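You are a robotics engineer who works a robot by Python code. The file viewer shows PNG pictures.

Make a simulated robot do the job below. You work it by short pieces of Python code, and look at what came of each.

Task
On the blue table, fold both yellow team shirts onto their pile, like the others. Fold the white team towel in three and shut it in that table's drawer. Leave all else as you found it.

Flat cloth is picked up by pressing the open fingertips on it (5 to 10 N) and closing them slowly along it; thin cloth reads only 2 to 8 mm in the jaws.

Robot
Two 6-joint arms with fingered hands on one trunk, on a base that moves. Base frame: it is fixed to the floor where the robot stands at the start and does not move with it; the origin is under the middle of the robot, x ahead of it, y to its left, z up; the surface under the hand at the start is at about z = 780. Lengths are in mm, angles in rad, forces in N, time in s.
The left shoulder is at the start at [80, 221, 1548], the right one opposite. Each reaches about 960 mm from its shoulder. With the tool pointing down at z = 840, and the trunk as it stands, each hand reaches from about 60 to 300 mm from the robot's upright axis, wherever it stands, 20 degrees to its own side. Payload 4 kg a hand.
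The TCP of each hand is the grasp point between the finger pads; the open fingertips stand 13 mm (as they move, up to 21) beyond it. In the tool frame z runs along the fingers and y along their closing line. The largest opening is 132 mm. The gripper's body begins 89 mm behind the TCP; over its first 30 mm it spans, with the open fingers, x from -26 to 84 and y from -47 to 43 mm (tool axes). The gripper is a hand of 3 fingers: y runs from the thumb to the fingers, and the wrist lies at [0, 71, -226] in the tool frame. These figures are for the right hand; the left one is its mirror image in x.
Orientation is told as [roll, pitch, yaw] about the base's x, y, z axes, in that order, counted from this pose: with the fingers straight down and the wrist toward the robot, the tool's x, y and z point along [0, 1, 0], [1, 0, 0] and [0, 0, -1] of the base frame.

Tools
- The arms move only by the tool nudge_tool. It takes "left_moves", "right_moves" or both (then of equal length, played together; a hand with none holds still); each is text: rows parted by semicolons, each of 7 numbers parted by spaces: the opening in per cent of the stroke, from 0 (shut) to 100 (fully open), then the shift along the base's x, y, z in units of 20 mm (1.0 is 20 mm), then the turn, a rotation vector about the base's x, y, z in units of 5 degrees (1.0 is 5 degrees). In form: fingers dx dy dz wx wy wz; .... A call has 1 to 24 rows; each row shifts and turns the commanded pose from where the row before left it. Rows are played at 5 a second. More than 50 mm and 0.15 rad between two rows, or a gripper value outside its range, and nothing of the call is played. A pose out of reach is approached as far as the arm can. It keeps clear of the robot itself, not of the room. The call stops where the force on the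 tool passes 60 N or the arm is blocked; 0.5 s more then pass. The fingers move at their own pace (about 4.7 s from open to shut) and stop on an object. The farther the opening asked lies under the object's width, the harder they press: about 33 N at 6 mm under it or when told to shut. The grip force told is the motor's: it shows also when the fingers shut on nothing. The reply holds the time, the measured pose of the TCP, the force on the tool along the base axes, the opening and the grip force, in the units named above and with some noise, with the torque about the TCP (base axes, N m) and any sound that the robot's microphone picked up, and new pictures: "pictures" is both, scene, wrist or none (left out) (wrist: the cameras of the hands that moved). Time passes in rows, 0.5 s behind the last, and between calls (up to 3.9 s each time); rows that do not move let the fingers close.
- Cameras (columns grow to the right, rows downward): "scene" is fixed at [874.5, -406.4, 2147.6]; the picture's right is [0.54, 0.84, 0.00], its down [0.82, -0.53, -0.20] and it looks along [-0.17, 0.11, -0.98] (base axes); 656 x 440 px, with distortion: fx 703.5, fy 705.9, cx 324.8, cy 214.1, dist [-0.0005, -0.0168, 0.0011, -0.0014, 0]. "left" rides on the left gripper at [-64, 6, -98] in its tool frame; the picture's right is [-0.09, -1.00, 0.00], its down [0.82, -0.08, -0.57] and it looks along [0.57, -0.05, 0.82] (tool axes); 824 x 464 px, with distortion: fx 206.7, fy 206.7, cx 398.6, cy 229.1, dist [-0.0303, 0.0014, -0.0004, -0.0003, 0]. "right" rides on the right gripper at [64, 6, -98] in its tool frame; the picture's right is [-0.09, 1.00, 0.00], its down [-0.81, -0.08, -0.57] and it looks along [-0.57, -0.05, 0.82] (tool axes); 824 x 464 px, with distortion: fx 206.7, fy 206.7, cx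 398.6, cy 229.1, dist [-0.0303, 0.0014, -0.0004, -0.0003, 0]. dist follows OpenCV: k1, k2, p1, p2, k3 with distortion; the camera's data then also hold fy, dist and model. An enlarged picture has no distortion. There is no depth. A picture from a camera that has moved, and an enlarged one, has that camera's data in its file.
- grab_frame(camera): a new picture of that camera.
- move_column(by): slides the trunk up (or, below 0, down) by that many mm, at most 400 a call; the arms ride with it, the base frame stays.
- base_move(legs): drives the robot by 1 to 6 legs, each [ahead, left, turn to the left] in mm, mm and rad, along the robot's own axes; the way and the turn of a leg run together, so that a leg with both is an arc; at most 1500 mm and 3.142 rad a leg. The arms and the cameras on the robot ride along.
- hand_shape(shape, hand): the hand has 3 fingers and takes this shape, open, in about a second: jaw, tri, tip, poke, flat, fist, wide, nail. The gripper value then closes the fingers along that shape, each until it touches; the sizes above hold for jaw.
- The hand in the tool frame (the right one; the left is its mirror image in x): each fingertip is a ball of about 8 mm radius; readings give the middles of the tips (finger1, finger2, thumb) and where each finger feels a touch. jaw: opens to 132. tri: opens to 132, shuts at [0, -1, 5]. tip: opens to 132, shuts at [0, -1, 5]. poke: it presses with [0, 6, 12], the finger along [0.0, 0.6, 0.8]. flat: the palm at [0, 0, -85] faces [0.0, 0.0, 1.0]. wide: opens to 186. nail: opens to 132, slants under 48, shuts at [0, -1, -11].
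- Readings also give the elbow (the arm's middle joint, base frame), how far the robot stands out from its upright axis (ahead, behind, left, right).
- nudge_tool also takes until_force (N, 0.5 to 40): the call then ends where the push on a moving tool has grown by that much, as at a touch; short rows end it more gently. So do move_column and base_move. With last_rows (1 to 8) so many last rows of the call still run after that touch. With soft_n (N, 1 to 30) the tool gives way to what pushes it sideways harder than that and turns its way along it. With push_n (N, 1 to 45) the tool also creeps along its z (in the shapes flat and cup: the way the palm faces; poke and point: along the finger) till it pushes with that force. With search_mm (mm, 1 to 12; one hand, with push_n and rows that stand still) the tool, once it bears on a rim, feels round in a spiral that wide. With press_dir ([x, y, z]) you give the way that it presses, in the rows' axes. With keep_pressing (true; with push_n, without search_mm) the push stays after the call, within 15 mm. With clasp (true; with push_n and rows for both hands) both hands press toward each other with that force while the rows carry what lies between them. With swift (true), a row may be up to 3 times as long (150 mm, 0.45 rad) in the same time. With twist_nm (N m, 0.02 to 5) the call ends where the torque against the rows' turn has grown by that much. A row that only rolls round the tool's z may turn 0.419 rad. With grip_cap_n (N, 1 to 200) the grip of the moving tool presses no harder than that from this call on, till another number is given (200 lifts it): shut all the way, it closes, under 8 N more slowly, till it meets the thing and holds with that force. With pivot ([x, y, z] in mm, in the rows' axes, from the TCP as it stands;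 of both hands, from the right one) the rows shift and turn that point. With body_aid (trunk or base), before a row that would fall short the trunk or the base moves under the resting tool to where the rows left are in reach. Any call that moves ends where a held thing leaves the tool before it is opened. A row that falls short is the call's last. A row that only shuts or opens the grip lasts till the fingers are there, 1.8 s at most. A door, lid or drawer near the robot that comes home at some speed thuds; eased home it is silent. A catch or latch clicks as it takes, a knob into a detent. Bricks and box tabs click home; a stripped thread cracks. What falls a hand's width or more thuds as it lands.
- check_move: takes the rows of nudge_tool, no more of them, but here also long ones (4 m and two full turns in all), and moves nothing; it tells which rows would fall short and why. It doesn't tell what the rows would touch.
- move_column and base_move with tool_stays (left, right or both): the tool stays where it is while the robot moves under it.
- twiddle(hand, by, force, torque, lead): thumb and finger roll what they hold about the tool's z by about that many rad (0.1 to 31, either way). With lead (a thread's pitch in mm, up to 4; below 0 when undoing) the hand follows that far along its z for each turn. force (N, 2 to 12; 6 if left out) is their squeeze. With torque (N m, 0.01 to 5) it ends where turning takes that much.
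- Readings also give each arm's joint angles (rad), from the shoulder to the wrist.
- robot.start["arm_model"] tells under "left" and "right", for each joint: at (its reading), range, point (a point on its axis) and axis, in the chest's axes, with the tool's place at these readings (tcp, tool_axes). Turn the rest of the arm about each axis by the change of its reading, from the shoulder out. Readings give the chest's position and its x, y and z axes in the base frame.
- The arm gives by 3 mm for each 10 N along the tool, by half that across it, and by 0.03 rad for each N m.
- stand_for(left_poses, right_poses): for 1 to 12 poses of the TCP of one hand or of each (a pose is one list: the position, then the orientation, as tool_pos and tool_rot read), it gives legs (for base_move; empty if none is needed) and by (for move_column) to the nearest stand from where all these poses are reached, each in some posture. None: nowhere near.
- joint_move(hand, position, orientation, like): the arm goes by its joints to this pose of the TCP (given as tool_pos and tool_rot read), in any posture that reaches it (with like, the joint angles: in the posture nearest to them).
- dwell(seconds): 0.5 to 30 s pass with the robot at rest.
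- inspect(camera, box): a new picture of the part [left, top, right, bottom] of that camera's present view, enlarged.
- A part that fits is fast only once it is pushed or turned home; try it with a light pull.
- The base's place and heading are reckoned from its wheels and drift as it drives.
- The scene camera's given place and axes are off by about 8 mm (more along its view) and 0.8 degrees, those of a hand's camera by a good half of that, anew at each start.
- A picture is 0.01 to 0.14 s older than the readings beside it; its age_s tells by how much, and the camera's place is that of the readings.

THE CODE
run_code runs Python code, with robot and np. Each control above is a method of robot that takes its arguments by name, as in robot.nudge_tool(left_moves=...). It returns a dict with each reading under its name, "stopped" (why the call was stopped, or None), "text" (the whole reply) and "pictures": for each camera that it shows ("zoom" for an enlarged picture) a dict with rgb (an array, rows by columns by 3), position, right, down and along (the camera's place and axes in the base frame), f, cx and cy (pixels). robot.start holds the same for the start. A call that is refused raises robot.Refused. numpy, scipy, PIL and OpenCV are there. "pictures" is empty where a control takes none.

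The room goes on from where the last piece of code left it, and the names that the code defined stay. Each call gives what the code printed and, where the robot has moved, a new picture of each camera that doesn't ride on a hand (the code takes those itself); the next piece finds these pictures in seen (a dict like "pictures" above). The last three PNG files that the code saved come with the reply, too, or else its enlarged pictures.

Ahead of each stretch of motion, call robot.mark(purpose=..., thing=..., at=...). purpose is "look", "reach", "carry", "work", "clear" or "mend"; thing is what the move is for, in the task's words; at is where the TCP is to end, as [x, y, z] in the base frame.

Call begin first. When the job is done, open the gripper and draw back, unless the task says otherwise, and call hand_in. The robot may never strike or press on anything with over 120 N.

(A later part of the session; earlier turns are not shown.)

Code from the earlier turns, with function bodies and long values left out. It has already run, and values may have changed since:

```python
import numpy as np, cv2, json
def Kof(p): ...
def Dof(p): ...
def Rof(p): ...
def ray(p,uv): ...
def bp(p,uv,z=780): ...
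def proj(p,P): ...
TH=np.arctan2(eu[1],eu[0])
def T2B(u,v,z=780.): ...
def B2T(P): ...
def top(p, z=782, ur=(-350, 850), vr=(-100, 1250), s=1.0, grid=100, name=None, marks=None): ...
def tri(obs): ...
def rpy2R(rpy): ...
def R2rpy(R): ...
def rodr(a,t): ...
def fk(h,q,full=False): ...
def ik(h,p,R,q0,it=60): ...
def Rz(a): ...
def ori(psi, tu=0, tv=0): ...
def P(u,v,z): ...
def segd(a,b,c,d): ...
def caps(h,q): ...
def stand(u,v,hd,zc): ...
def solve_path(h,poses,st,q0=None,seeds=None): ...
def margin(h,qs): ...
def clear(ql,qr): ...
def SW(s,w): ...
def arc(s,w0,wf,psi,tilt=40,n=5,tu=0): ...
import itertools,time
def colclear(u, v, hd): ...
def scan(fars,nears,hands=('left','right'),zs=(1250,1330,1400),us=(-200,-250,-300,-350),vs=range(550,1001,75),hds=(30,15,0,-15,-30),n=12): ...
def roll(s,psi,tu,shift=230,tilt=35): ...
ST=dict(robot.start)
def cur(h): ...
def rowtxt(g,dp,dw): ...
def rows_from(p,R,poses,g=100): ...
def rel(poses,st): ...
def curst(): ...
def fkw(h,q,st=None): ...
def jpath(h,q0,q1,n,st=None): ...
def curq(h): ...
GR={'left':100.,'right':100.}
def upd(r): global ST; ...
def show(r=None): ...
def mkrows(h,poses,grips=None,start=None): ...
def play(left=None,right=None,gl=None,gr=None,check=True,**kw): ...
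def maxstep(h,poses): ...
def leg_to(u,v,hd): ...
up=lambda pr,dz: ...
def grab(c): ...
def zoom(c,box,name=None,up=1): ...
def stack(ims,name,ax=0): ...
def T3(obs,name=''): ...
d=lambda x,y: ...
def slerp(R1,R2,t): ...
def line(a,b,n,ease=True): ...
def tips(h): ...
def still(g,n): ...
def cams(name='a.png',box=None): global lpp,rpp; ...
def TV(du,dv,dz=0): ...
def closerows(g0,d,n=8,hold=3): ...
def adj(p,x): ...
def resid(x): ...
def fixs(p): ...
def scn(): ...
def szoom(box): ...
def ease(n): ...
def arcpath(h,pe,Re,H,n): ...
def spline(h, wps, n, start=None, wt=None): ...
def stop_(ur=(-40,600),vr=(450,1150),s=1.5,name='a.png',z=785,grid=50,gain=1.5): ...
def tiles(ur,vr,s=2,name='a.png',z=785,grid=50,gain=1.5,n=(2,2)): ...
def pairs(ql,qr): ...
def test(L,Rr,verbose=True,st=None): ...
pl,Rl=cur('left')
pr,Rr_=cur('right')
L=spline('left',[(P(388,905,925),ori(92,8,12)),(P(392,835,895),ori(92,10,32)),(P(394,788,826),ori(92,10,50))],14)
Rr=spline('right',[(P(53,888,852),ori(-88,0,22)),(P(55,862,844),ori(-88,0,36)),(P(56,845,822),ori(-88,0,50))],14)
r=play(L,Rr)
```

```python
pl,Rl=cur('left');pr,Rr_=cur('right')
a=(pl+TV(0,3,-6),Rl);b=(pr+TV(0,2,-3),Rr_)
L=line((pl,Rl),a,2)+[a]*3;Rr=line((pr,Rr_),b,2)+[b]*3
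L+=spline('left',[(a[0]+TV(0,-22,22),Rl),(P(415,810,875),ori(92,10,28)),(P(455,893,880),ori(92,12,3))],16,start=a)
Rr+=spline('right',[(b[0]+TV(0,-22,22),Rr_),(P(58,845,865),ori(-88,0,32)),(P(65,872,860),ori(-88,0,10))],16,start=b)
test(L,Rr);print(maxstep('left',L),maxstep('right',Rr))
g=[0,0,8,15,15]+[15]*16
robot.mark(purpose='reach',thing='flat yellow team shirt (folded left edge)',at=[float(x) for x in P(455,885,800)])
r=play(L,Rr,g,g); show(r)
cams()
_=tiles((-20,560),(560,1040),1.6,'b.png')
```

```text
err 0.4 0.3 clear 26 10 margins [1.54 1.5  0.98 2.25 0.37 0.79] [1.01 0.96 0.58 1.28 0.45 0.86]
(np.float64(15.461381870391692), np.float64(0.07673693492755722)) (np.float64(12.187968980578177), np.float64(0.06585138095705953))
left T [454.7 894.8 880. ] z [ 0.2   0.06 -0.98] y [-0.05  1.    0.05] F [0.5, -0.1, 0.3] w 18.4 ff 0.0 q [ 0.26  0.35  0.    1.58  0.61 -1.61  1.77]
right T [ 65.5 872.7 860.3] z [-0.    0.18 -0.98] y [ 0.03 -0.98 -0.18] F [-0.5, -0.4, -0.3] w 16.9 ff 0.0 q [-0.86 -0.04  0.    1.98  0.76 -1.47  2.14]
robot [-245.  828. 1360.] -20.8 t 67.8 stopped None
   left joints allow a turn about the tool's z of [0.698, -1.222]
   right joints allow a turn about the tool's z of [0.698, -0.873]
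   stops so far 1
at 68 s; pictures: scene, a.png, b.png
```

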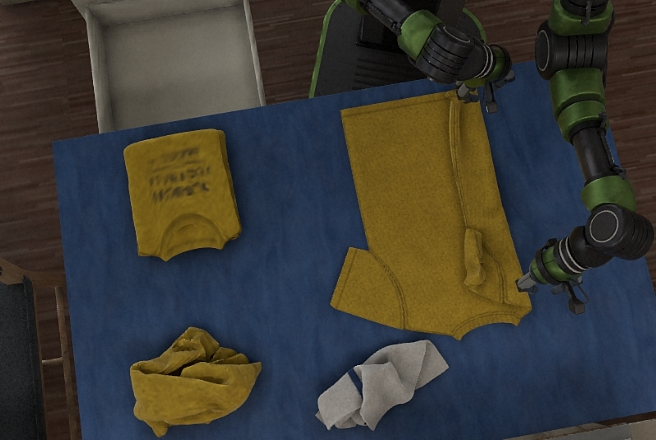

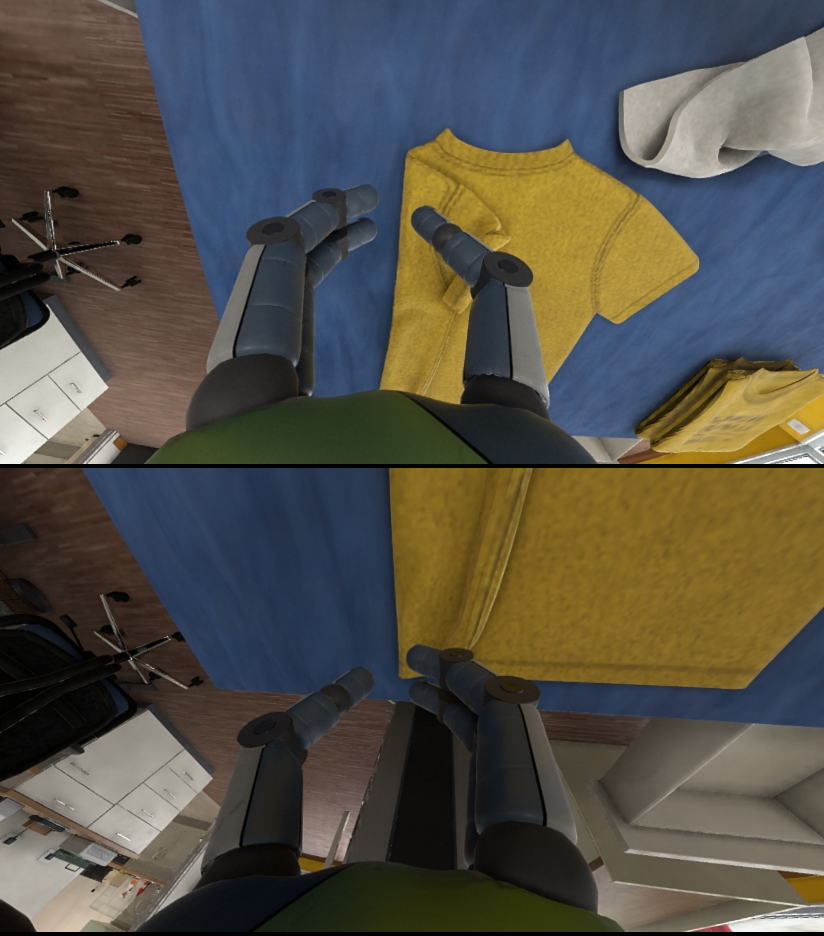

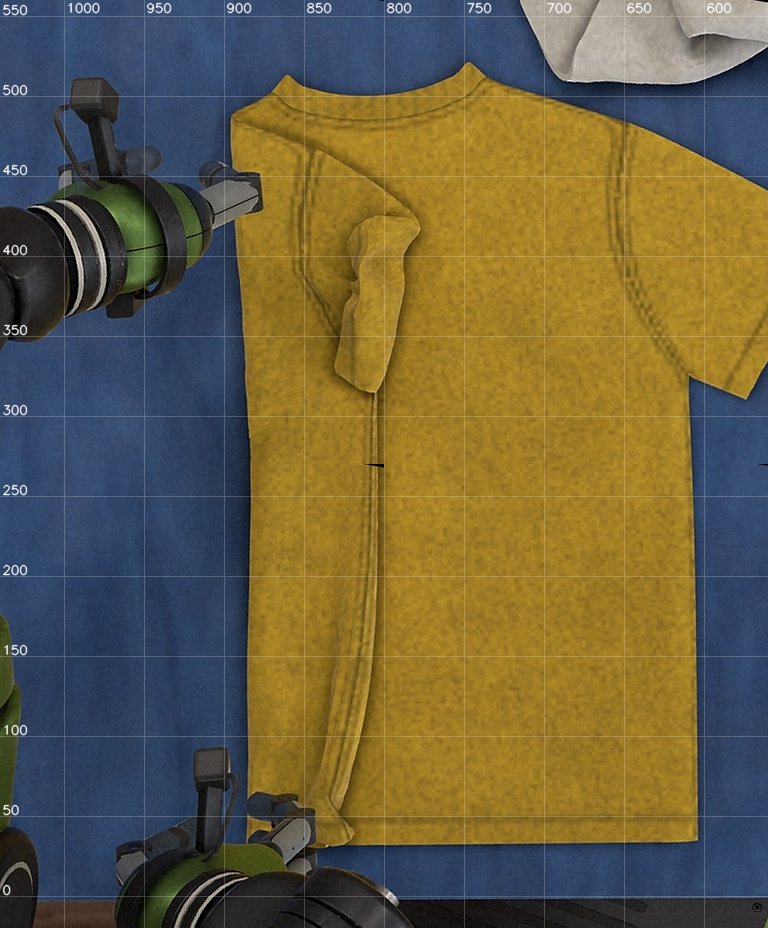

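```python
st0=curst()
def shifted(du,dv,dh=0,dz=0): return (st0[0]+TV(du,dv,dz),Rz(np.radians(dh))@st0[1])
print('first half');
for v,z,t in [(820,926,15),(770,955,25),(720,965,30)]:
    print(v,z,t,end=' ');test([(P(455,v,z),ori(92,15,t))],[(P(58,v-10,z),ori(-88,0,t))])
for du,dv,dh in [(0,-150,0),(0,-200,0),(0,-240,0),(20,-200,-5),(20,-160,-10)]:
    print('stand',du,dv,dh,'col',round(colclear(-245+du,828+dv,-20.8+dh)))
    for v,z,t in [(700,965,30),(630,950,35),(580,915,38),(525,825,45)]:
        print('  ',v,z,t,end=' ');test([(P(463,v,z),ori(92,18,t))],[(P(66,v-12,z),ori(-88,0,t))],st=shifted(du,dv,dh))
```

```text
first half
820 926 15 err 0.0 0.0 clear 43 31 margins [1.86 1.59 0.97 2.54 0.38 1.06] [1.23 1.07 0.38 1.94 0.32 0.86]
770 955 25 err 0.1 0.1 clear 70 42 margins [1.72 1.61 1.09 2.75 0.33 0.95] [1.49 1.04 0.34 1.67 0.21 0.94]
720 965 30 err 0.0 0.0 clear 95 42 margins [1.62 1.5  1.26 2.86 0.35 0.88] [1.69 1.05 0.36 1.5  0.09 0.99]
stand 0 -150 0 col 125
   700 965 30 err 0.1 0.0 clear 26 34 margins [1.82 1.63 0.96 2.81 0.27 1.09] [1.29 1.08 0.39 1.69 0.42 0.89]
   630 950 35 err 0.0 0.2 clear 66 42 margins [1.67 1.59 1.17 2.78 0.35 0.98] [1.55 1.03 0.43 1.5  0.27 1.04]
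   580 915 38 err 0.1 0.0 clear 105 40 margins [1.59 1.51 1.11 2.72 0.49 0.88] [1.73 1.01 0.56 1.42 0.14 1.2 ]
   525 825 45 err 17.0 0.3 clear 199 44 margins [1.49 1.09 0.   2.54 1.07 0.61] [1.81 1.06 0.94 1.4  0.   1.53]
stand 0 -200 0 col 75
   700 965 30 err 0.0 0.3 clear -4 24 margins [1.82 1.59 0.88 2.78 0.23 1.16] [1.15 1.11 0.43 1.76 0.53 0.83]
   630 950 35 err 0.0 0.0 clear 39 39 margins [1.75 1.66 1.06 2.81 0.31 1.05] [1.39 1.03 0.44 1.57 0.41 1.01]
   580 915 38 err 0.0 0.0 clear 76 42 margins [1.66 1.6  1.26 2.73 0.44 0.96] [1.57 0.99 0.54 1.47 0.29 1.17]
   525 825 45 err 0.2 0.1 clear 160 39 margins [1.55 1.4  0.6  2.59 0.79 0.76] [1.79 1.02 0.9  1.39 0.14 1.52]
stand 0 -240 0 col 35
   700 965 30 err 0.0 0.0 clear -27 13 margins [1.75 1.57 0.84 2.75 0.21 1.23] [1.04 1.16 0.47 1.82 0.61 0.79]
   630 950 35 err 0.2 0.0 clear 16 34 margins [1.82 1.61 0.98 2.83 0.29 1.11] [1.27 1.05 0.45 1.62 0.51 0.97]
   580 915 38 err 0.0 0.2 clear 53 41 margins [1.72 1.66 1.17 2.75 0.4  1.02] [1.45 0.99 0.54 1.5  0.41 1.15]
   525 825 45 err 0.0 0.1 clear 136 40 margins [1.6  1.52 0.82 2.61 0.71 0.84] [1.67 1.   0.87 1.39 0.26 1.51]
stand 20 -200 -5 col 86
   700 965 30 err 0.0 0.3 clear -11 16 margins [1.73 1.5  0.74 2.78 0.18 1.16] [1.06 1.11 0.42 1.76 0.53 0.84]
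   630 950 35 err 0.2 0.0 clear 33 36 margins [1.83 1.56 0.9  2.81 0.25 1.05] [1.31 1.03 0.44 1.56 0.4  1.01]
   580 915 38 err 0.0 0.4 clear 73 42 margins [1.73 1.61 1.1  2.73 0.37 0.95] [1.49 1.   0.54 1.46 0.29 1.17]
   525 825 45 err 0.0 0.1 clear 144 40 margins [1.62 1.57 0.9  2.6  0.66 0.78] [1.7  1.02 0.9  1.39 0.13 1.52]
stand 20 -160 -10 col 137
   700 965 30 err 0.0 0.0 clear 4 21 margins [1.71 1.49 0.73 2.8  0.18 1.11] [1.11 1.13 0.44 1.69 0.42 0.89]
   630 950 35 err 0.3 0.1 clear 48 38 margins [1.86 1.56 0.9  2.79 0.25 1.  ] [1.36 1.08 0.48 1.51 0.28 1.04]
   580 915 38 err 0.0 0.0 clear 90 42 margins [1.76 1.62 1.11 2.72 0.36 0.9 ] [1.53 1.06 0.61 1.43 0.17 1.19]
   525 825 45 err 0.0 0.1 clear 154 47 margins [1.66 1.54 0.86 2.59 0.66 0.73] [1.72 1.11 0.99 1.4  0.04 1.53]
at 68 s; pictures: none, as the robot has not moved
```

```python
def pinch(gl=None,gr=None,dl=(0,0),dr=(0,0),f=6,n=5,pre=3):
    a={};b={}
    if gl is not None: a['left_moves']=still(gl,pre); b['left_moves']=closerows(gl,TV(*dl),n); GR['left']=0
    if gr is not None: a['right_moves']=still(gr,pre); b['right_moves']=closerows(gr,TV(*dr),n); GR['right']=0
    r=upd(robot.nudge_tool(**{k:a[k]+'; '+b[k] for k in a},push_n=f)); return r
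gL=(P(454,878,800),ori(93,6,0)); gR=(P(60,870,799),ori(-89,0,1))
L=spline('left',[up(gL,25),gL],8);Rr=line(cur('right'),gR,6)+[gR]*2
test(L,Rr)
r=play(L,Rr,16,16)
r=upd(robot.nudge_tool(left_moves=still(16,3),right_moves=still(16,3),push_n=6)); show(r)
print(tips('left'),tips('right'))
cams('a.png',box=[270,130,530,280])
```

```text
err 0.3 0.4 clear 28 1 margins [1.62 1.51 1.02 2.18 0.41 1.23] [0.93 1.11 0.61 2.11 0.54 0.86]
left T [454.9 876.2 797. ] z [ 0.11 -0.   -0.99] y [-0.05  1.   -0.01] F [-0.7, 0.3, 6.1] w 20.0 ff 0.1 q [ 0.25  0.38  0.    1.28  0.69 -1.46  1.69]
right T [ 59.3 869.7 798. ] z [ 0.    0.01 -1.  ] y [ 0.02 -1.   -0.01] F [-0.6, -0.8, 4.4] w 21.8 ff 0.1 q [-0.95 -0.04  0.    1.83  0.59 -1.39  2.15]
robot [-245.  828. 1360.] -20.8 t 72.1 stopped None
   left_mean force [0.17, 0.42, 2.9]
   left_touch [None, [15.3, 16.8, 15.7], None]
   right_mean force [-0.56, -0.14, 2.82]
   left joints allow a turn about the tool's z of [1.222, -1.047]
   right joints allow a turn about the tool's z of [0.698, -1.047]
   stops so far 1
[[466.63 895.23 791.32]
 [443.14 893.17 789.73]
 [456.47 856.8  793.14]] [[ 71.3  851.15 791.92]
 [ 47.31 850.19 792.42]
 [ 59.17 888.81 793.83]]
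at 72 s; pictures: scene, a.png
```

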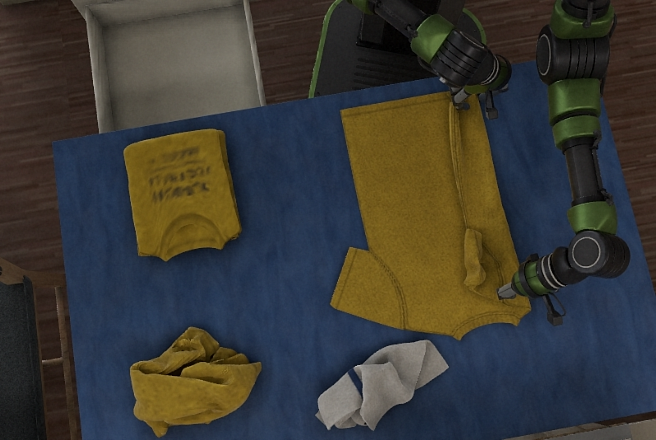

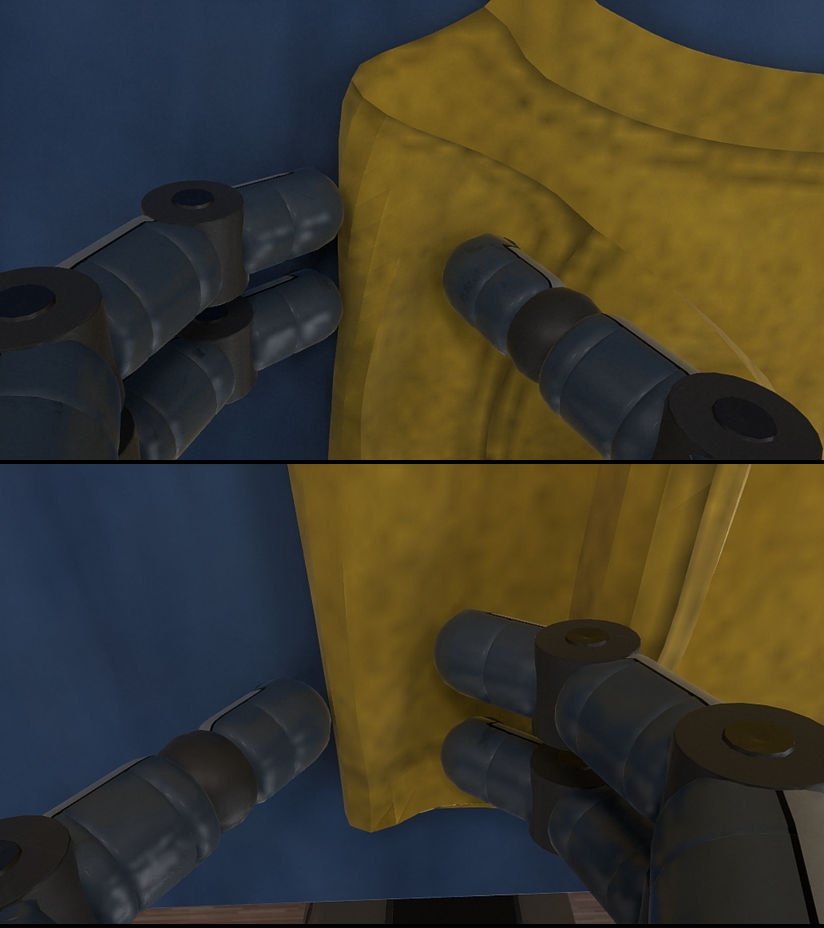

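```python
robot.mark(purpose='work',thing='flat yellow team shirt: turn the middle panel over onto the right side',at=[float(x) for x in P(463,535,825)])
r=pinch(16,16,(0,0),(0,0),f=6,pre=1); show(r)
cams('a.png',box=[270,130,530,280])
```

```text
left T [455.1 875.7 793.9] z [ 0.11 -0.   -0.99] y [-0.05  1.   -0.01] F [0.3, -0.7, 6.3] w 9.5 ff 32.6 q [ 0.25  0.38  0.    1.27  0.68 -1.45  1.68]
right T [ 59.3 869.3 794.9] z [ 0.    0.01 -1.  ] y [ 0.02 -1.   -0.01] F [-1.2, -1.2, 5.7] w 7.4 ff 32.7 q [-0.95 -0.04  0.    1.82  0.59 -1.38  2.15]
robot [-245.  828. 1360.] -20.8 t 75.7 stopped None
   left_mean force [0.34, 0.0, 5.3]
   left_touch [None, [15.7, 4.1, 12.1], None]
   right_mean force [-0.59, -0.89, 4.82]
   left joints allow a turn about the tool's z of [1.222, -1.047]
   right joints allow a turn about the tool's z of [0.698, -1.047]
   stops so far 1
at 76 s; pictures: scene, a.png
```

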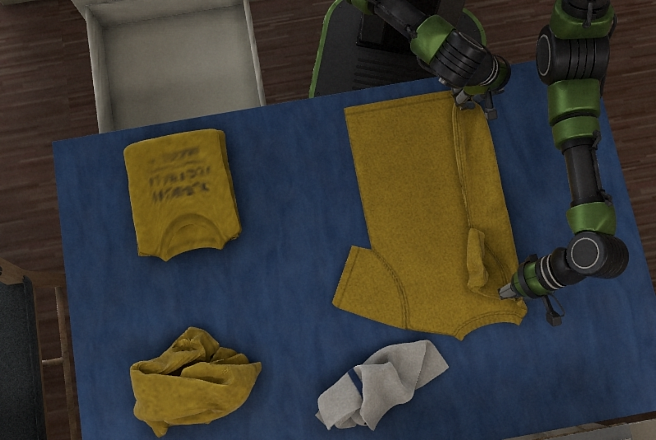

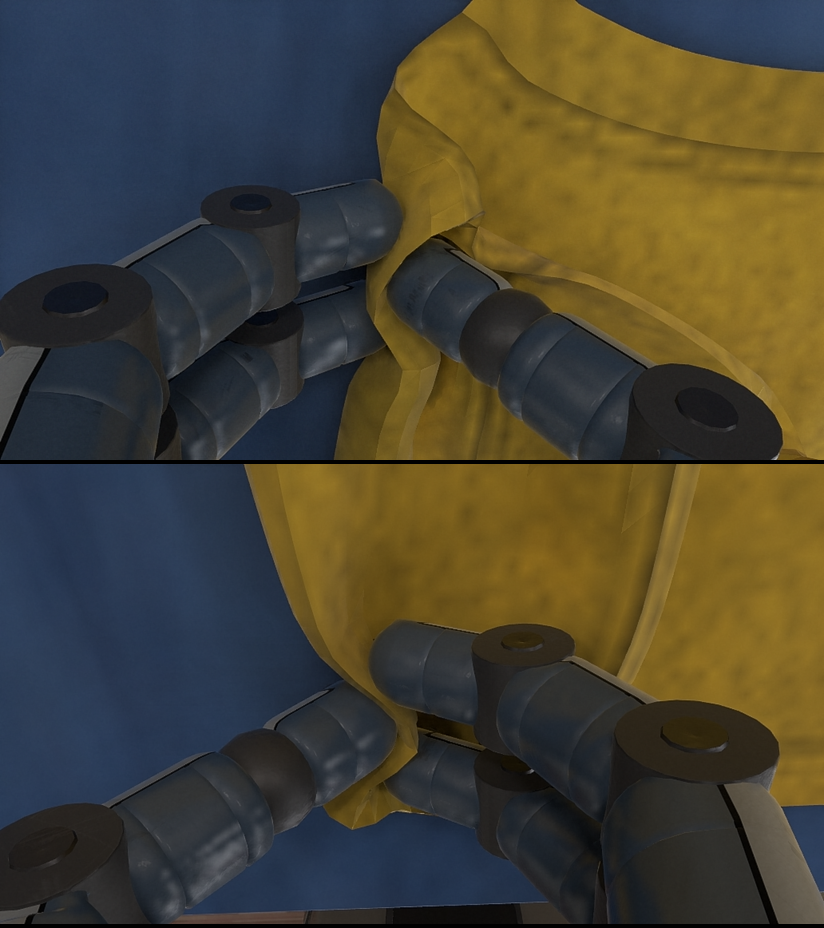

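```python
L=spline('left',[(P(455,868,850),ori(92,10,6)),(P(456,838,905),ori(92,13,14)),(P(457,798,945),ori(92,15,24))],12)
Rr=spline('right',[(P(59,860,850),ori(-88,0,10)),(P(60,829,905),ori(-88,0,18)),(P(61,789,945),ori(-88,0,25))],12)
test(L,Rr)
r=play(L,Rr); show(r)
def leg_d(du,dv,dh=0):
    x,y,h0=ST['robot x, y, heading']; t=B2T([x,y,0]); return leg_to(t[0]+du,t[1]+dv,np.degrees(h0-TH)+dh)
cams()
_=tiles((-20,560),(440,1000),1.5,'b.png')
```

```text
err 0.3 0.4 clear 30 2 margins [1.63 1.53 1.01 2.2  0.33 1.  ] [0.94 1.04 0.37 1.71 0.3  0.87]
left T [456.6 798.8 943.4] z [ 0.25  0.41 -0.88] y [-0.08  0.91  0.4 ] F [-0.1, 1.5, 0.5] w 9.4 ff 33.6 q [-0.09  0.5   0.    1.54  0.14 -1.69  2.  ]
right T [ 61.2 788.8 942.9] z [-0.    0.42 -0.91] y [ 0.03 -0.91 -0.42] F [0.4, 0.1, -1.4] w 7.4 ff 33.1 q [-0.48 -0.12  0.    2.2   1.14 -1.7   2.06]
robot [-245.  828. 1360.] -20.8 t 78.8 stopped None
   left joints allow a turn about the tool's z of [0.524, -1.047]
   right joints allow a turn about the tool's z of [0.873, -0.524]
   stops so far 1
at 79 s; pictures: scene, a.png, b.png
```

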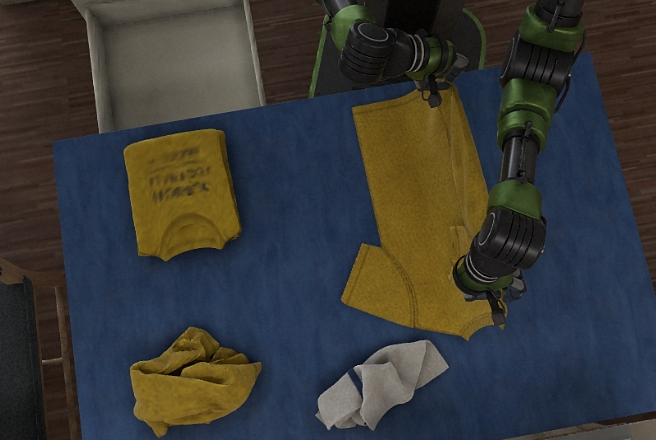

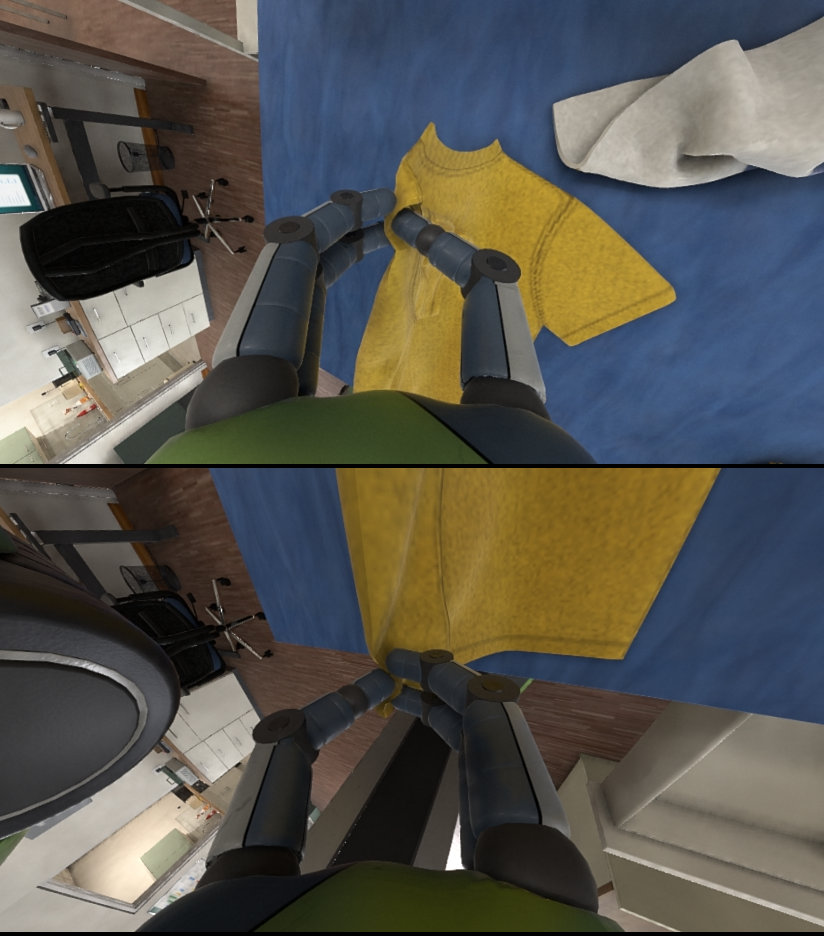

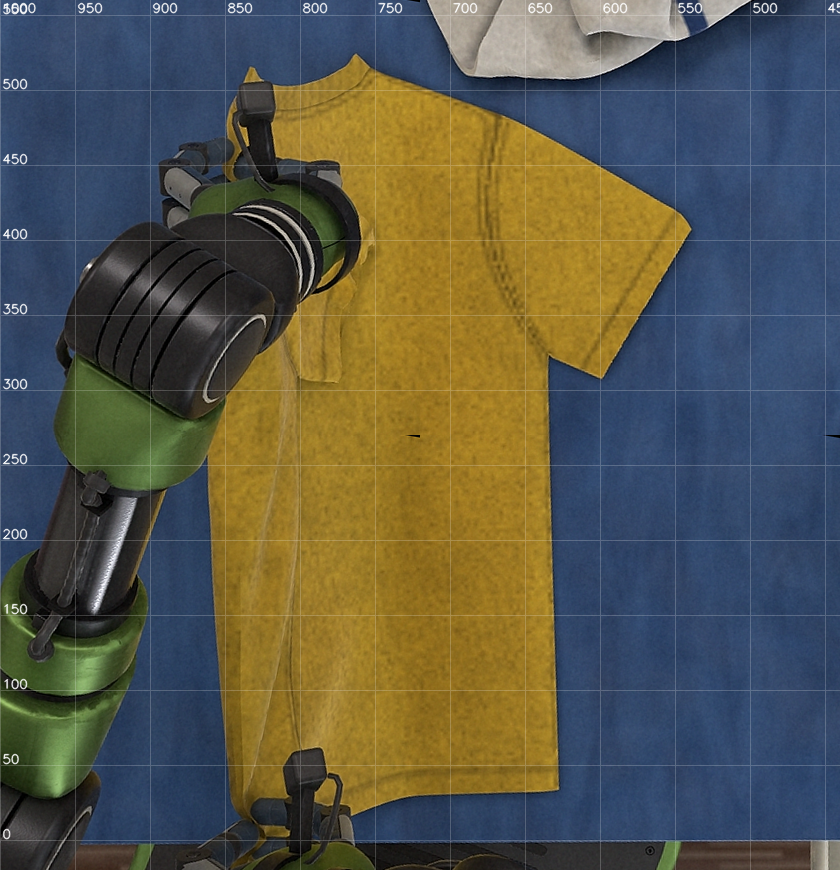

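```python
apL=(P(458,716,966),ori(92,15,30)); apR=(P(62,706,966),ori(-88,0,32))
print('A',end=' ');test([apL],[apR])
for dv in (-150,-165,-180):
    stB=shifted(0,dv)
    print(dv,end=' ');test([apL],[apR],st=stB)
    print('   end',end=' ');test([(P(463,555,818),ori(92,16,38))],[(P(66,545,818),ori(-88,0,38))],st=stB)
```

```text
A err 0.0 0.0 clear 99 43 margins [1.62 1.49 1.25 2.86 0.36 0.88] [1.72 1.06 0.39 1.46 0.08 1.  ]
-150 err 0.0 0.1 clear 19 32 margins [1.85 1.64 0.95 2.79 0.21 1.09] [1.25 1.07 0.39 1.68 0.47 0.89]
   end err 0.1 0.3 clear 169 39 margins [1.56 1.39 0.62 2.71 0.83 0.79] [1.8  1.02 0.84 1.5  0.13 1.5 ]
-165 err 0.1 0.1 clear 11 29 margins [1.86 1.63 0.93 2.78 0.2  1.11] [1.21 1.08 0.41 1.7  0.51 0.87]
   end err 0.0 0.2 clear 160 39 margins [1.58 1.44 0.71 2.72 0.79 0.82] [1.75 1.01 0.83 1.5  0.17 1.49]
-180 err 0.1 0.2 clear 2 25 margins [1.83 1.62 0.91 2.77 0.19 1.13] [1.16 1.09 0.42 1.72 0.54 0.86]
   end err 0.0 0.1 clear 151 40 margins [1.6  1.49 0.79 2.73 0.76 0.85] [1.71 1.   0.82 1.5  0.21 1.48]
at 79 s; pictures: none, as the robot has not moved
```

```python
L=line(cur('left'),apL,6);Rr=line(cur('right'),apR,6)
r=play(L,Rr)
r=upd(robot.base_move(legs=[leg_d(0,-150)],tool_stays='both')); show(r)
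cams()
_=tiles((-20,560),(440,1000),1.5,'b.png')
```

```text
left T [458.5 715.5 964.5] z [ 0.25  0.49 -0.83] y [-0.1   0.87  0.48] F [-1.4, 2.1, 0.4] w 9.4 ff 33.2 q [-0.01  0.48  0.    1.64  0.08 -1.8   1.92]
right T [ 62.3 706.9 966.1] z [ 0.    0.53 -0.85] y [ 0.04 -0.85 -0.53] F [0.1, -1.1, -2.1] w 7.4 ff 33.1 q [-0.63 -0.09  0.    2.18  1.18 -1.53  2.12]
robot [-241.  681. 1360.] -21.0 t 85.8 stopped None
   stops so far 1
at 86 s; pictures: scene, a.png, b.png
```

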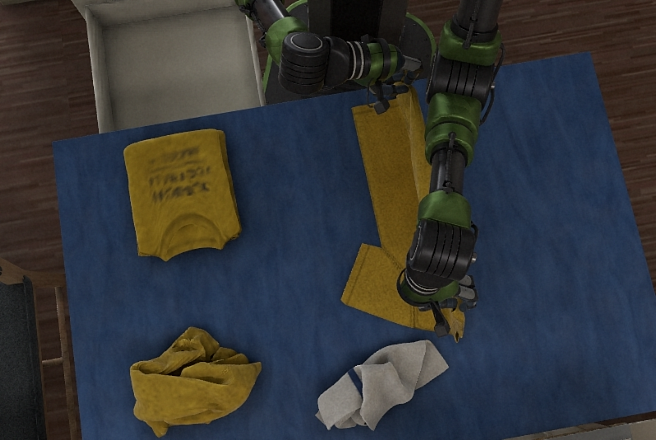

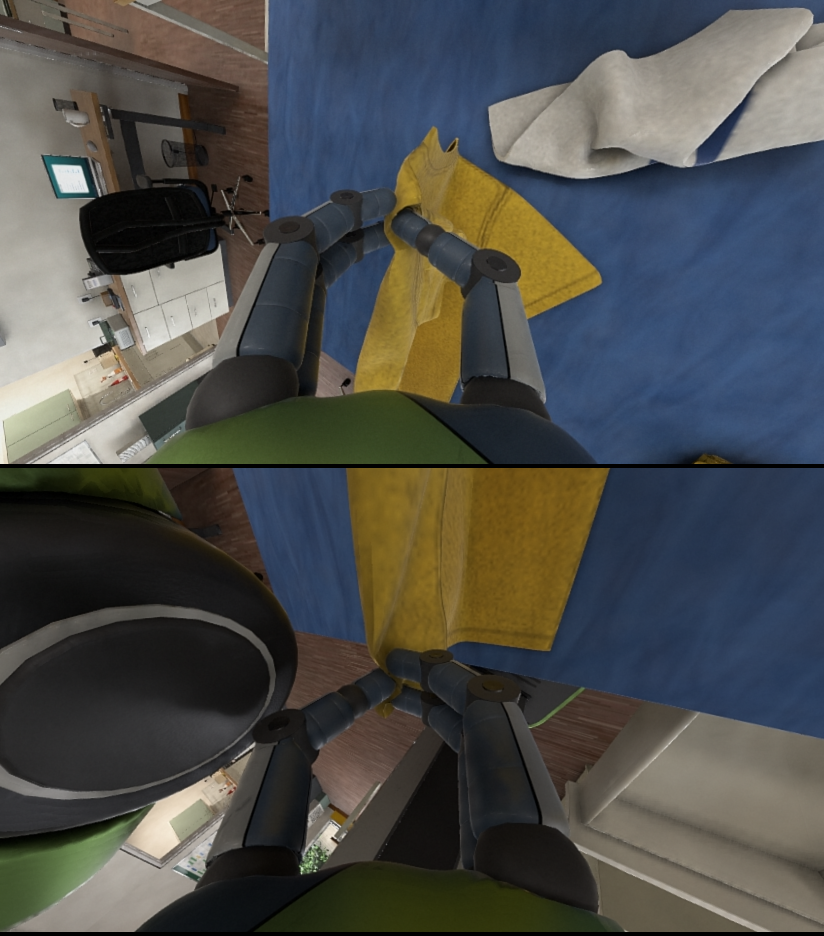

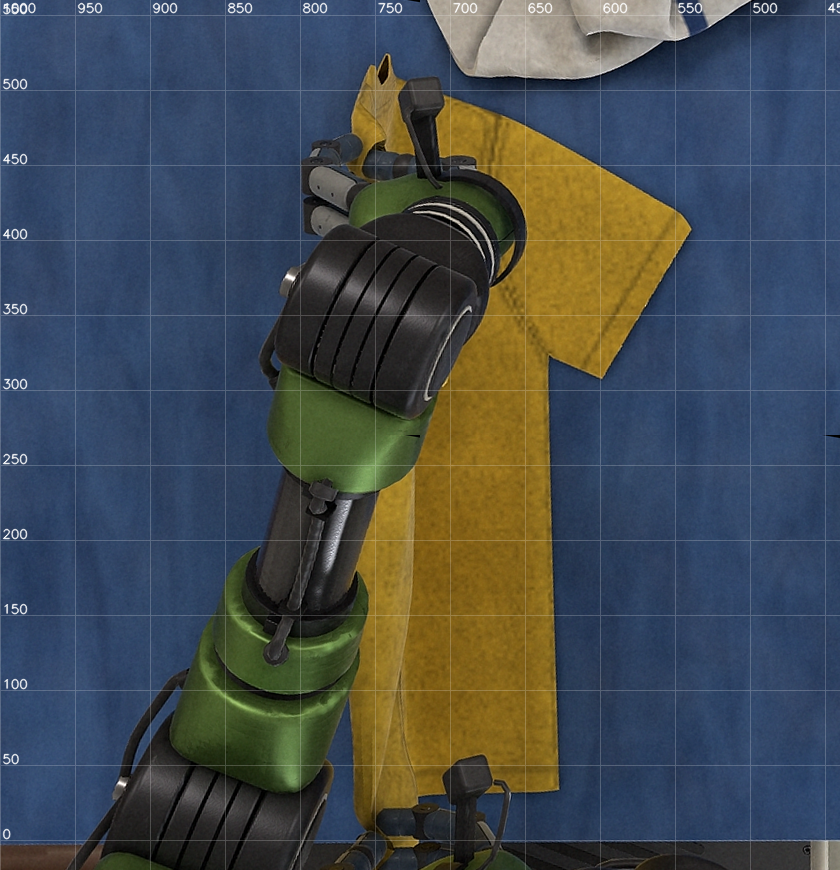

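```python
L=spline('left',[(P(459,640,905),ori(92,15,34)),(P(461,562,832),ori(92,16,40))],14)
Rr=spline('right',[(P(62,630,905),ori(-88,0,36)),(P(63,553,832),ori(-88,0,40))],14)
test(L,Rr)
r=play(L,Rr); show(r)
cams()
_=tiles((-20,560),(440,860),1.6,'b.png')
```

```text
err 0.4 0.3 clear 23 34 margins [1.56 1.42 0.69 2.69 0.23 0.79] [1.27 0.98 0.4  1.46 0.13 0.91]
left T [460.1 561.8 832.1] z [ 0.25  0.63 -0.73] y [-0.13  0.77  0.62] F [-0.9, 2.4, 1.3] w 9.4 ff 32.9 q [-0.31  0.72  0.    0.79 -0.18 -1.28  2.21]
right T [ 62.9 551.8 831.8] z [ 0.    0.64 -0.77] y [ 0.03 -0.77 -0.64] F [0.5, 0.3, -2.8] w 7.4 ff 32.7 q [-0.09 -0.16  0.    1.77  1.4  -1.87  1.54]
robot [-241.  681. 1360.] -21.0 t 89.4 stopped None
   left joints allow a turn about the tool's z of [0.524, -0.698]
   right joints allow a turn about the tool's z of [1.396, -0.175]
   stops so far 1
at 92 s; pictures: scene, a.png, b.png
```

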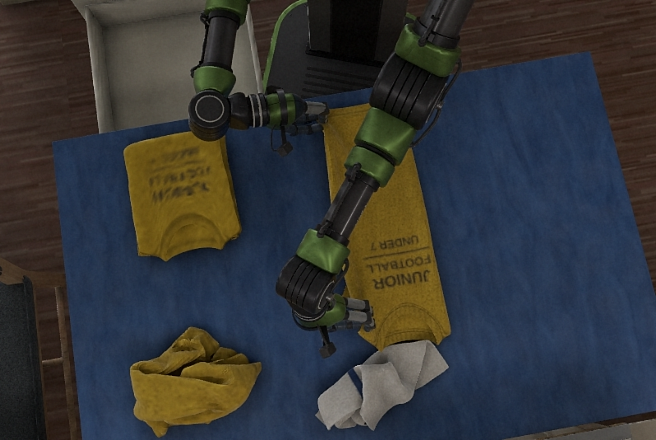

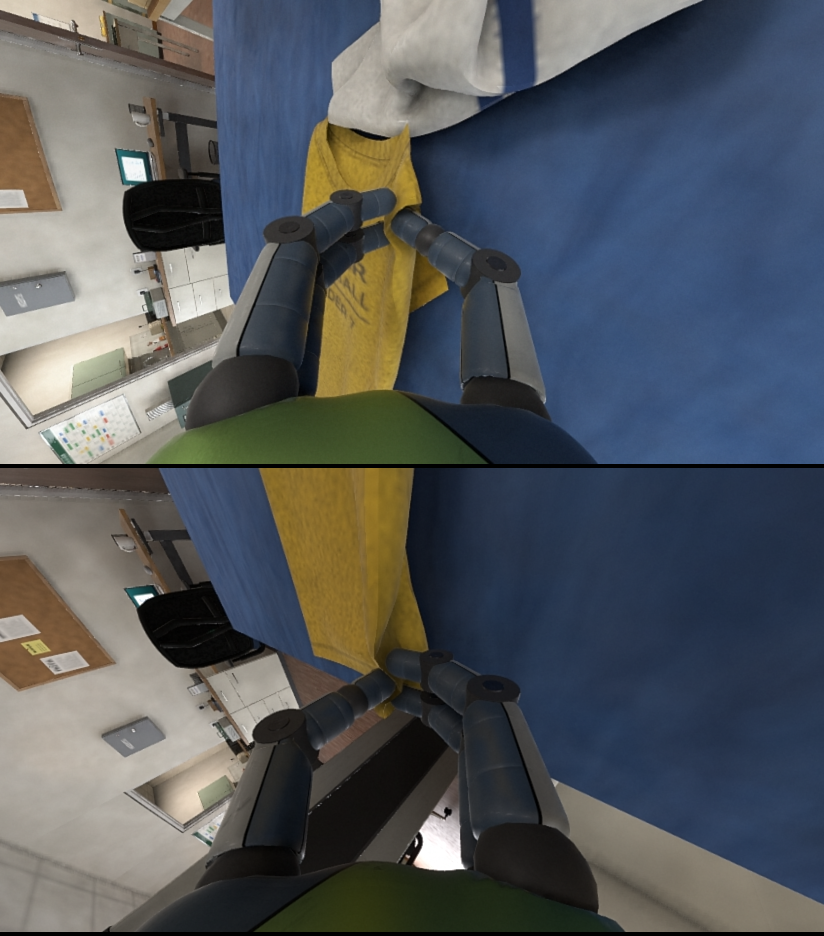

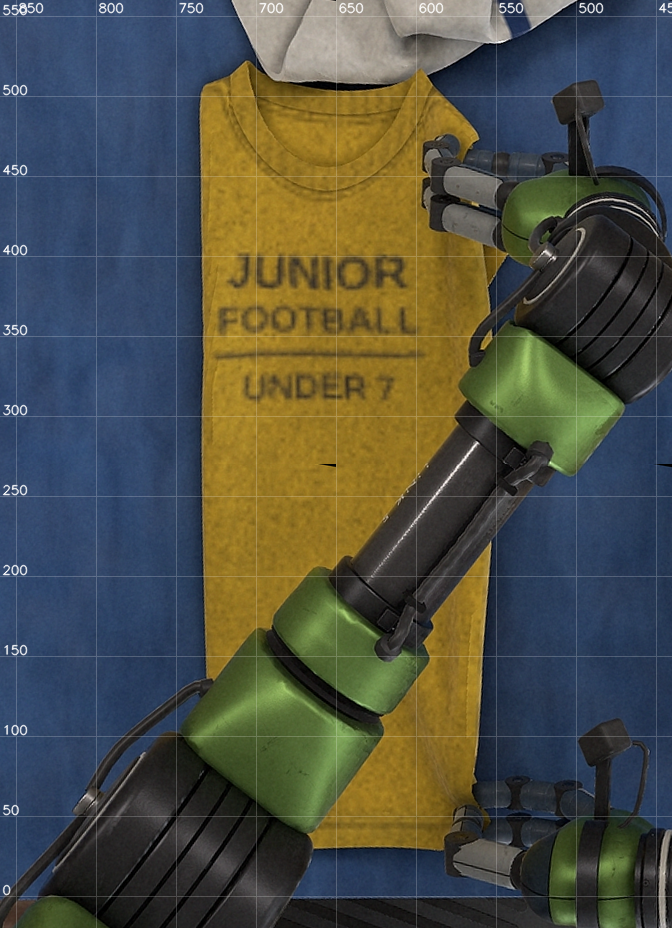

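```python
L=line(cur('left'),(P(461,530,818),ori(92,19,38)),6)
Rr=line(cur('right'),(P(62,522,816),ori(-88,0,38)),6)
test(L,Rr)
r=play(L,Rr); show(r)
cams()
_=tiles((-20,560),(440,860),1.6,'b.png')
```

```text
err 0.4 0.1 clear 160 38 margins [1.52 1.37 0.55 2.67 0.76 0.75] [1.8  1.01 0.81 1.47 0.06 1.47]
left T [461.4 529.3 817.8] z [ 0.3   0.61 -0.74] y [-0.14  0.79  0.59] F [-0.7, 2.7, 1.4] w 9.4 ff 32.7 q [-0.35  0.78  0.    0.63 -0.19 -1.14  2.25]
right T [ 61.8 521.9 816.1] z [-0.    0.62 -0.79] y [ 0.04 -0.79 -0.62] F [0.1, -0.6, -2.2] w 7.4 ff 32.9 q [-0.01 -0.13  0.    1.72  1.35 -1.95  1.48]
robot [-241.  681. 1360.] -21.0 t 93.3 stopped None
   left joints allow a turn about the tool's z of [0.175, -0.524]
   right joints allow a turn about the tool's z of [1.571, 0.0]
   stops so far 1
at 93 s; pictures: scene, a.png, b.png
```

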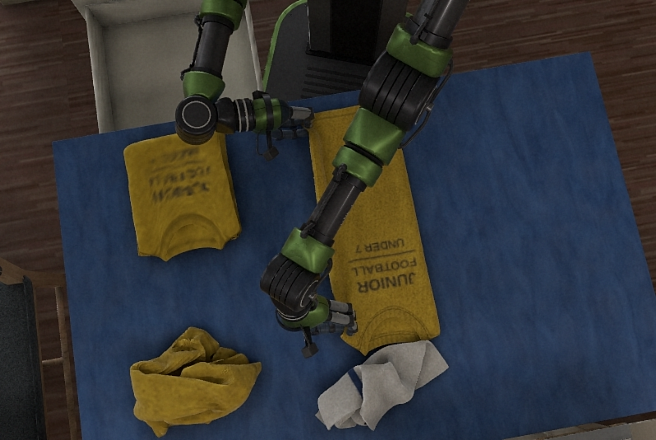

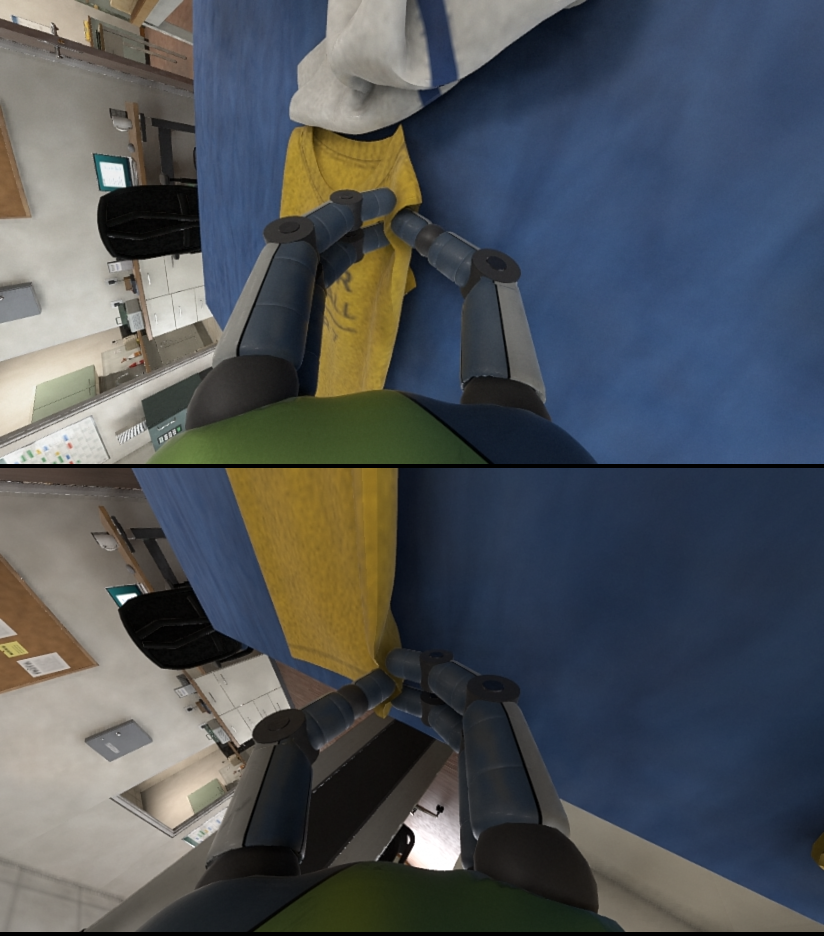

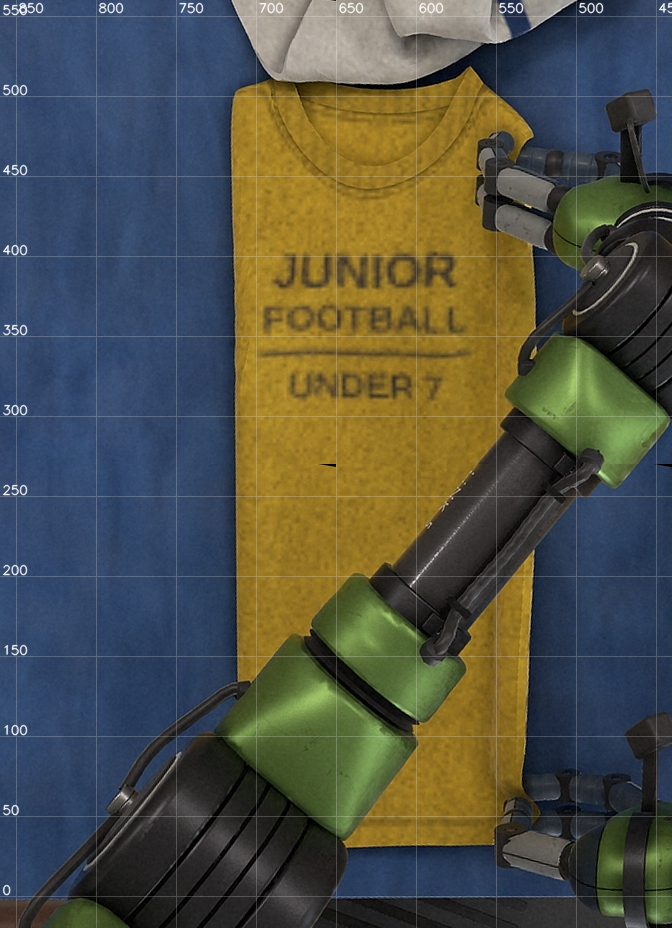

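```python
def evalpair(Lp,Rp,st):
    ql,wl=solve_path('left',Lp,st);qr,wr=solve_path('right',Rp,st)
    if max(wl,wr)>1.5: return None
    d,db=clear(ql,qr); ml=margin('left',ql);mr=margin('right',qr)
    return round(d),round(db),round(min(ml.min(),mr.min(),ml[2]-.25,mr[2]-.25),2),ql,qr
def scan2(Lp,Rp,zs,us,vs,hds,n=8,cc=40):
    res=[]
    for zc,u,v,hd in itertools.product(zs,us,vs,hds):
        if colclear(u,v,hd)<cc: continue
        e=evalpair(Lp,Rp,stand(u,v,hd,zc))
        if e: res.append((round(min(e[0],e[1]+35,e[2]*300)),zc,u,v,hd)+e[:3])
    res.sort(key=lambda x:-x[0])
    for x in res[:n]: print(x)
for tv in (12,20):
  for ps in (0,15):
    Lp=[(P(272,690,796),ori(ps,0,-tv))];Rp=[(P(272,548,796),ori(-ps,0,tv))]
    for zc in (1360,1440,1500):
        e=evalpair(Lp,Rp,stand(-241,681,-21,zc)); print(tv,ps,zc,e and e[:3])
Lp=[(P(275,330,1060),ori(0,35,-15)),(P(150,330,930),ori(0,35,-15)),(P(45,330,830),ori(0,35,-15))]
Rp=[(P(275,188,1060),ori(0,35,15)),(P(150,188,930),ori(0,35,15)),(P(45,188,830),ori(0,35,15))]
print('B',[ (evalpair(Lp,Rp,stand(-241,681,-21,zc)) or [0])[:3] for zc in (1360,1440,1500)])
scan2(Lp,Rp,(1360,1440,1500),(-240,-300,-360,-420),(300,400,500,600,680),(0,-21,-35,-50),n=15)
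```

```text
12 0 1360 None
12 0 1440 None
12 0 1500 None
12 15 1360 None
12 15 1440 None
12 15 1500 None
20 0 1360 None
20 0 1440 None
20 0 1500 None
20 15 1360 None
20 15 1440 None
20 15 1500 None
B [[0], [0], [0]]
(23, 1440, -420, 600, -21, 23, 36, np.float64(0.1))
(23, 1500, -240, 680, -50, 23, 26, np.float64(0.09))
(23, 1500, -300, 680, -35, 23, 21, np.float64(0.17))
(23, 1500, -360, 600, -35, 23, 38, np.float64(0.12))
(23, 1500, -360, 680, -21, 23, 27, np.float64(0.17))
(23, 1500, -420, 500, -21, 23, 40, np.float64(0.14))
(23, 1500, -420, 600, -21, 23, 38, np.float64(0.21))
(18, 1500, -300, 600, -35, 23, 26, np.float64(0.06))
(18, 1500, -360, 600, -21, 23, 21, np.float64(0.06))
(9, 1500, -420, 400, -21, 23, 44, np.float64(0.03))
(6, 1500, -240, 600, -50, 23, 26, np.float64(0.02))
(6, 1500, -300, 600, -50, 23, 39, np.float64(0.02))
(6, 1500, -360, 500, -21, 23, 32, np.float64(0.02))
(6, 1500, -420, 300, 0, 23, 40, np.float64(0.02))
(3, 1440, -300, 680, -35, 23, 21, np.float64(0.01))
at 93 s; pictures: none, as the robot has not moved
```

```python
for stt in [(-241,681,-21),(-300,680,-35),(-360,680,-21),(-420,600,-21)]:
  for zc in (1360,1440,1500):
    s_=stand(*stt,zc); out={}
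    for h,v,sg in (('left',690,-1),('right',548,1)):
        ok=[]
        for psi in range(-180,180,15):
            q,w=solve_path(h,[(P(272,v,796),ori(psi,0,sg*12))],s_)
            if w<1.5 and margin(h,q).min()>.04: ok.append(psi)
        out[h]=ok
    print(stt,zc,out)
```

```text
(-241, 681, -21) 1360 {'left': [-180, -165, -150, -135, -120, -105, 60, 75, 90, 105, 120, 135, 150], 'right': [-165, -150, -135, -120, -105, -90, -75, -60, 75, 90, 105, 120, 135, 150, 165]}
(-241, 681, -21) 1440 {'left': [-180, -165, -150, -135, -120, -105, -90, -75, 45, 60, 75, 90, 105, 120, 135, 150], 'right': [-165, -150, -135, -120, -105, -90, -75, -60, -45, 30, 45, 60, 75, 90, 105, 120, 135, 150, 165]}
(-241, 681, -21) 1500 {'left': [-180, -165, -150, -135, -120, -105, -90, -75, -60, -45, -30, -15, 0, 15, 30, 45, 60, 75, 90, 105, 120, 135, 150], 'right': [-165, -150, -135, -120, -105, -90, 90, 105, 120, 135, 150, 165]}
(-300, 680, -35) 1360 {'left': [-180, -165, -150, -135, -120, -105, -90, 60, 75, 90, 105, 120, 135, 150], 'right': [-165, -150, -135, -120, -105, 105, 120, 135, 150, 165]}
(-300, 680, -35) 1440 {'left': [-180, -165, -150, -135, -120, -105, -90, -75, 45, 60, 75, 90, 105, 120, 135, 150], 'right': [-165, -150, 150, 165]}
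(-300, 680, -35) 1500 {'left': [-180, -165, -150, -135, -120, -105, -90, -75, -60, -45, -30, -15, 0, 15, 30, 45, 60, 75, 90, 105, 120, 135, 150, 165], 'right': []}
(-360, 680, -21) 1360 {'left': [-180, -165, -150, -135, -120, -105, -90, 45, 60, 75, 90, 105, 120, 135, 150], 'right': [-165, -150, -135, -120, -105, 105, 120, 135, 150, 165]}
(-360, 680, -21) 1440 {'left': [-180, -165, -150, -135, -120, -105, -90, -75, -60, -45, -30, -15, 0, 15, 30, 45, 60, 75, 90, 105, 120, 135, 150], 'right': [-165, 150, 165]}
(-360, 680, -21) 1500 {'left': [-180, -165, -150, -135, -120, -105, -90, -75, 60, 75, 90, 105, 120, 135, 150], 'right': []}
(-420, 600, -21) 1360 {'left': [-165, -150, -135, -120, -105, -90, -75, -60, 45, 60, 75, 90, 105, 120, 135, 150, 165], 'right': []}
(-420, 600, -21) 1440 {'left': [-165, -150, -135, -120, -105, -90, -75, -60, 75, 90, 105, 120, 135, 150, 165], 'right': []}
(-420, 600, -21) 1500 {'left': [-165, -150, -135, -120, -105, 120, 135, 150, 165], 'right': []}
at 93 s; pictures: none, as the robot has not moved
```

```python
a=cur('left');b=cur('right')
hL=(P(272,700,865),ori(91,0,0));hR=(P(272,535,865),ori(-89,0,0))
L=[a]*3+spline('left',[(a[0]+TV(-3,-14,22),a[1]),(P(420,545,890),ori(92,14,28)),(P(330,655,895),ori(91,5,8)),hL],20,start=a)
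Rr=[b]*3+spline('right',[(b[0]+TV(0,-14,22),ori(-88,0,35)),(P(110,505,875),ori(-88,0,22)),(P(220,520,885),ori(-89,0,6)),hR],20,start=b)
test(L,Rr);print(maxstep('left',L),maxstep('right',Rr))
g=[8,16,16]+[16]*20
robot.mark(purpose='reach',thing='flat yellow team shirt (both edges at mid-length)',at=[float(x) for x in P(272,700,800)])
wl,wr,d,db=test(L,Rr,False)
if max(wl,wr)<2 and d>5:
    r=play(L,Rr,g,g); show(r)
    cams()
    _=tiles((-20,560),(440,860),1.6,'b.png')
```

```text
err 0.4 0.4 clear 52 39 margins [1.5  1.17 0.53 2.18 0.26 0.74] [1.46 1.03 0.66 1.51 0.02 1.19]
(np.float64(20.66335244592134), np.float64(0.0523141076460554)) (np.float64(17.27555114667865), np.float64(0.05006530158267403))
left T [272.6 700.1 865.2] z [ 0. -0. -1.] y [-0.02  1.   -0.  ] F [0.6, -0.2, -0.2] w 20.2 ff 0.0 q [ 0.13  0.01  0.    1.99  0.68 -1.74  2.03]
right T [271.6 535.8 864.8] z [-0.  0. -1.] y [ 0.02 -1.   -0.  ] F [-0.8, -0.1, -0.1] w 20.7 ff 0.2 q [-0.4   0.4   0.    1.47  0.72 -1.78  1.78]
robot [-241.  681. 1360.] -21.0 t 99.8 stopped None
   left joints allow a turn about the tool's z of [0.349, -0.873]
   right joints allow a turn about the tool's z of [1.222, -0.349]
   stops so far 1
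at 100 s; pictures: scene, a.png, b.png
```

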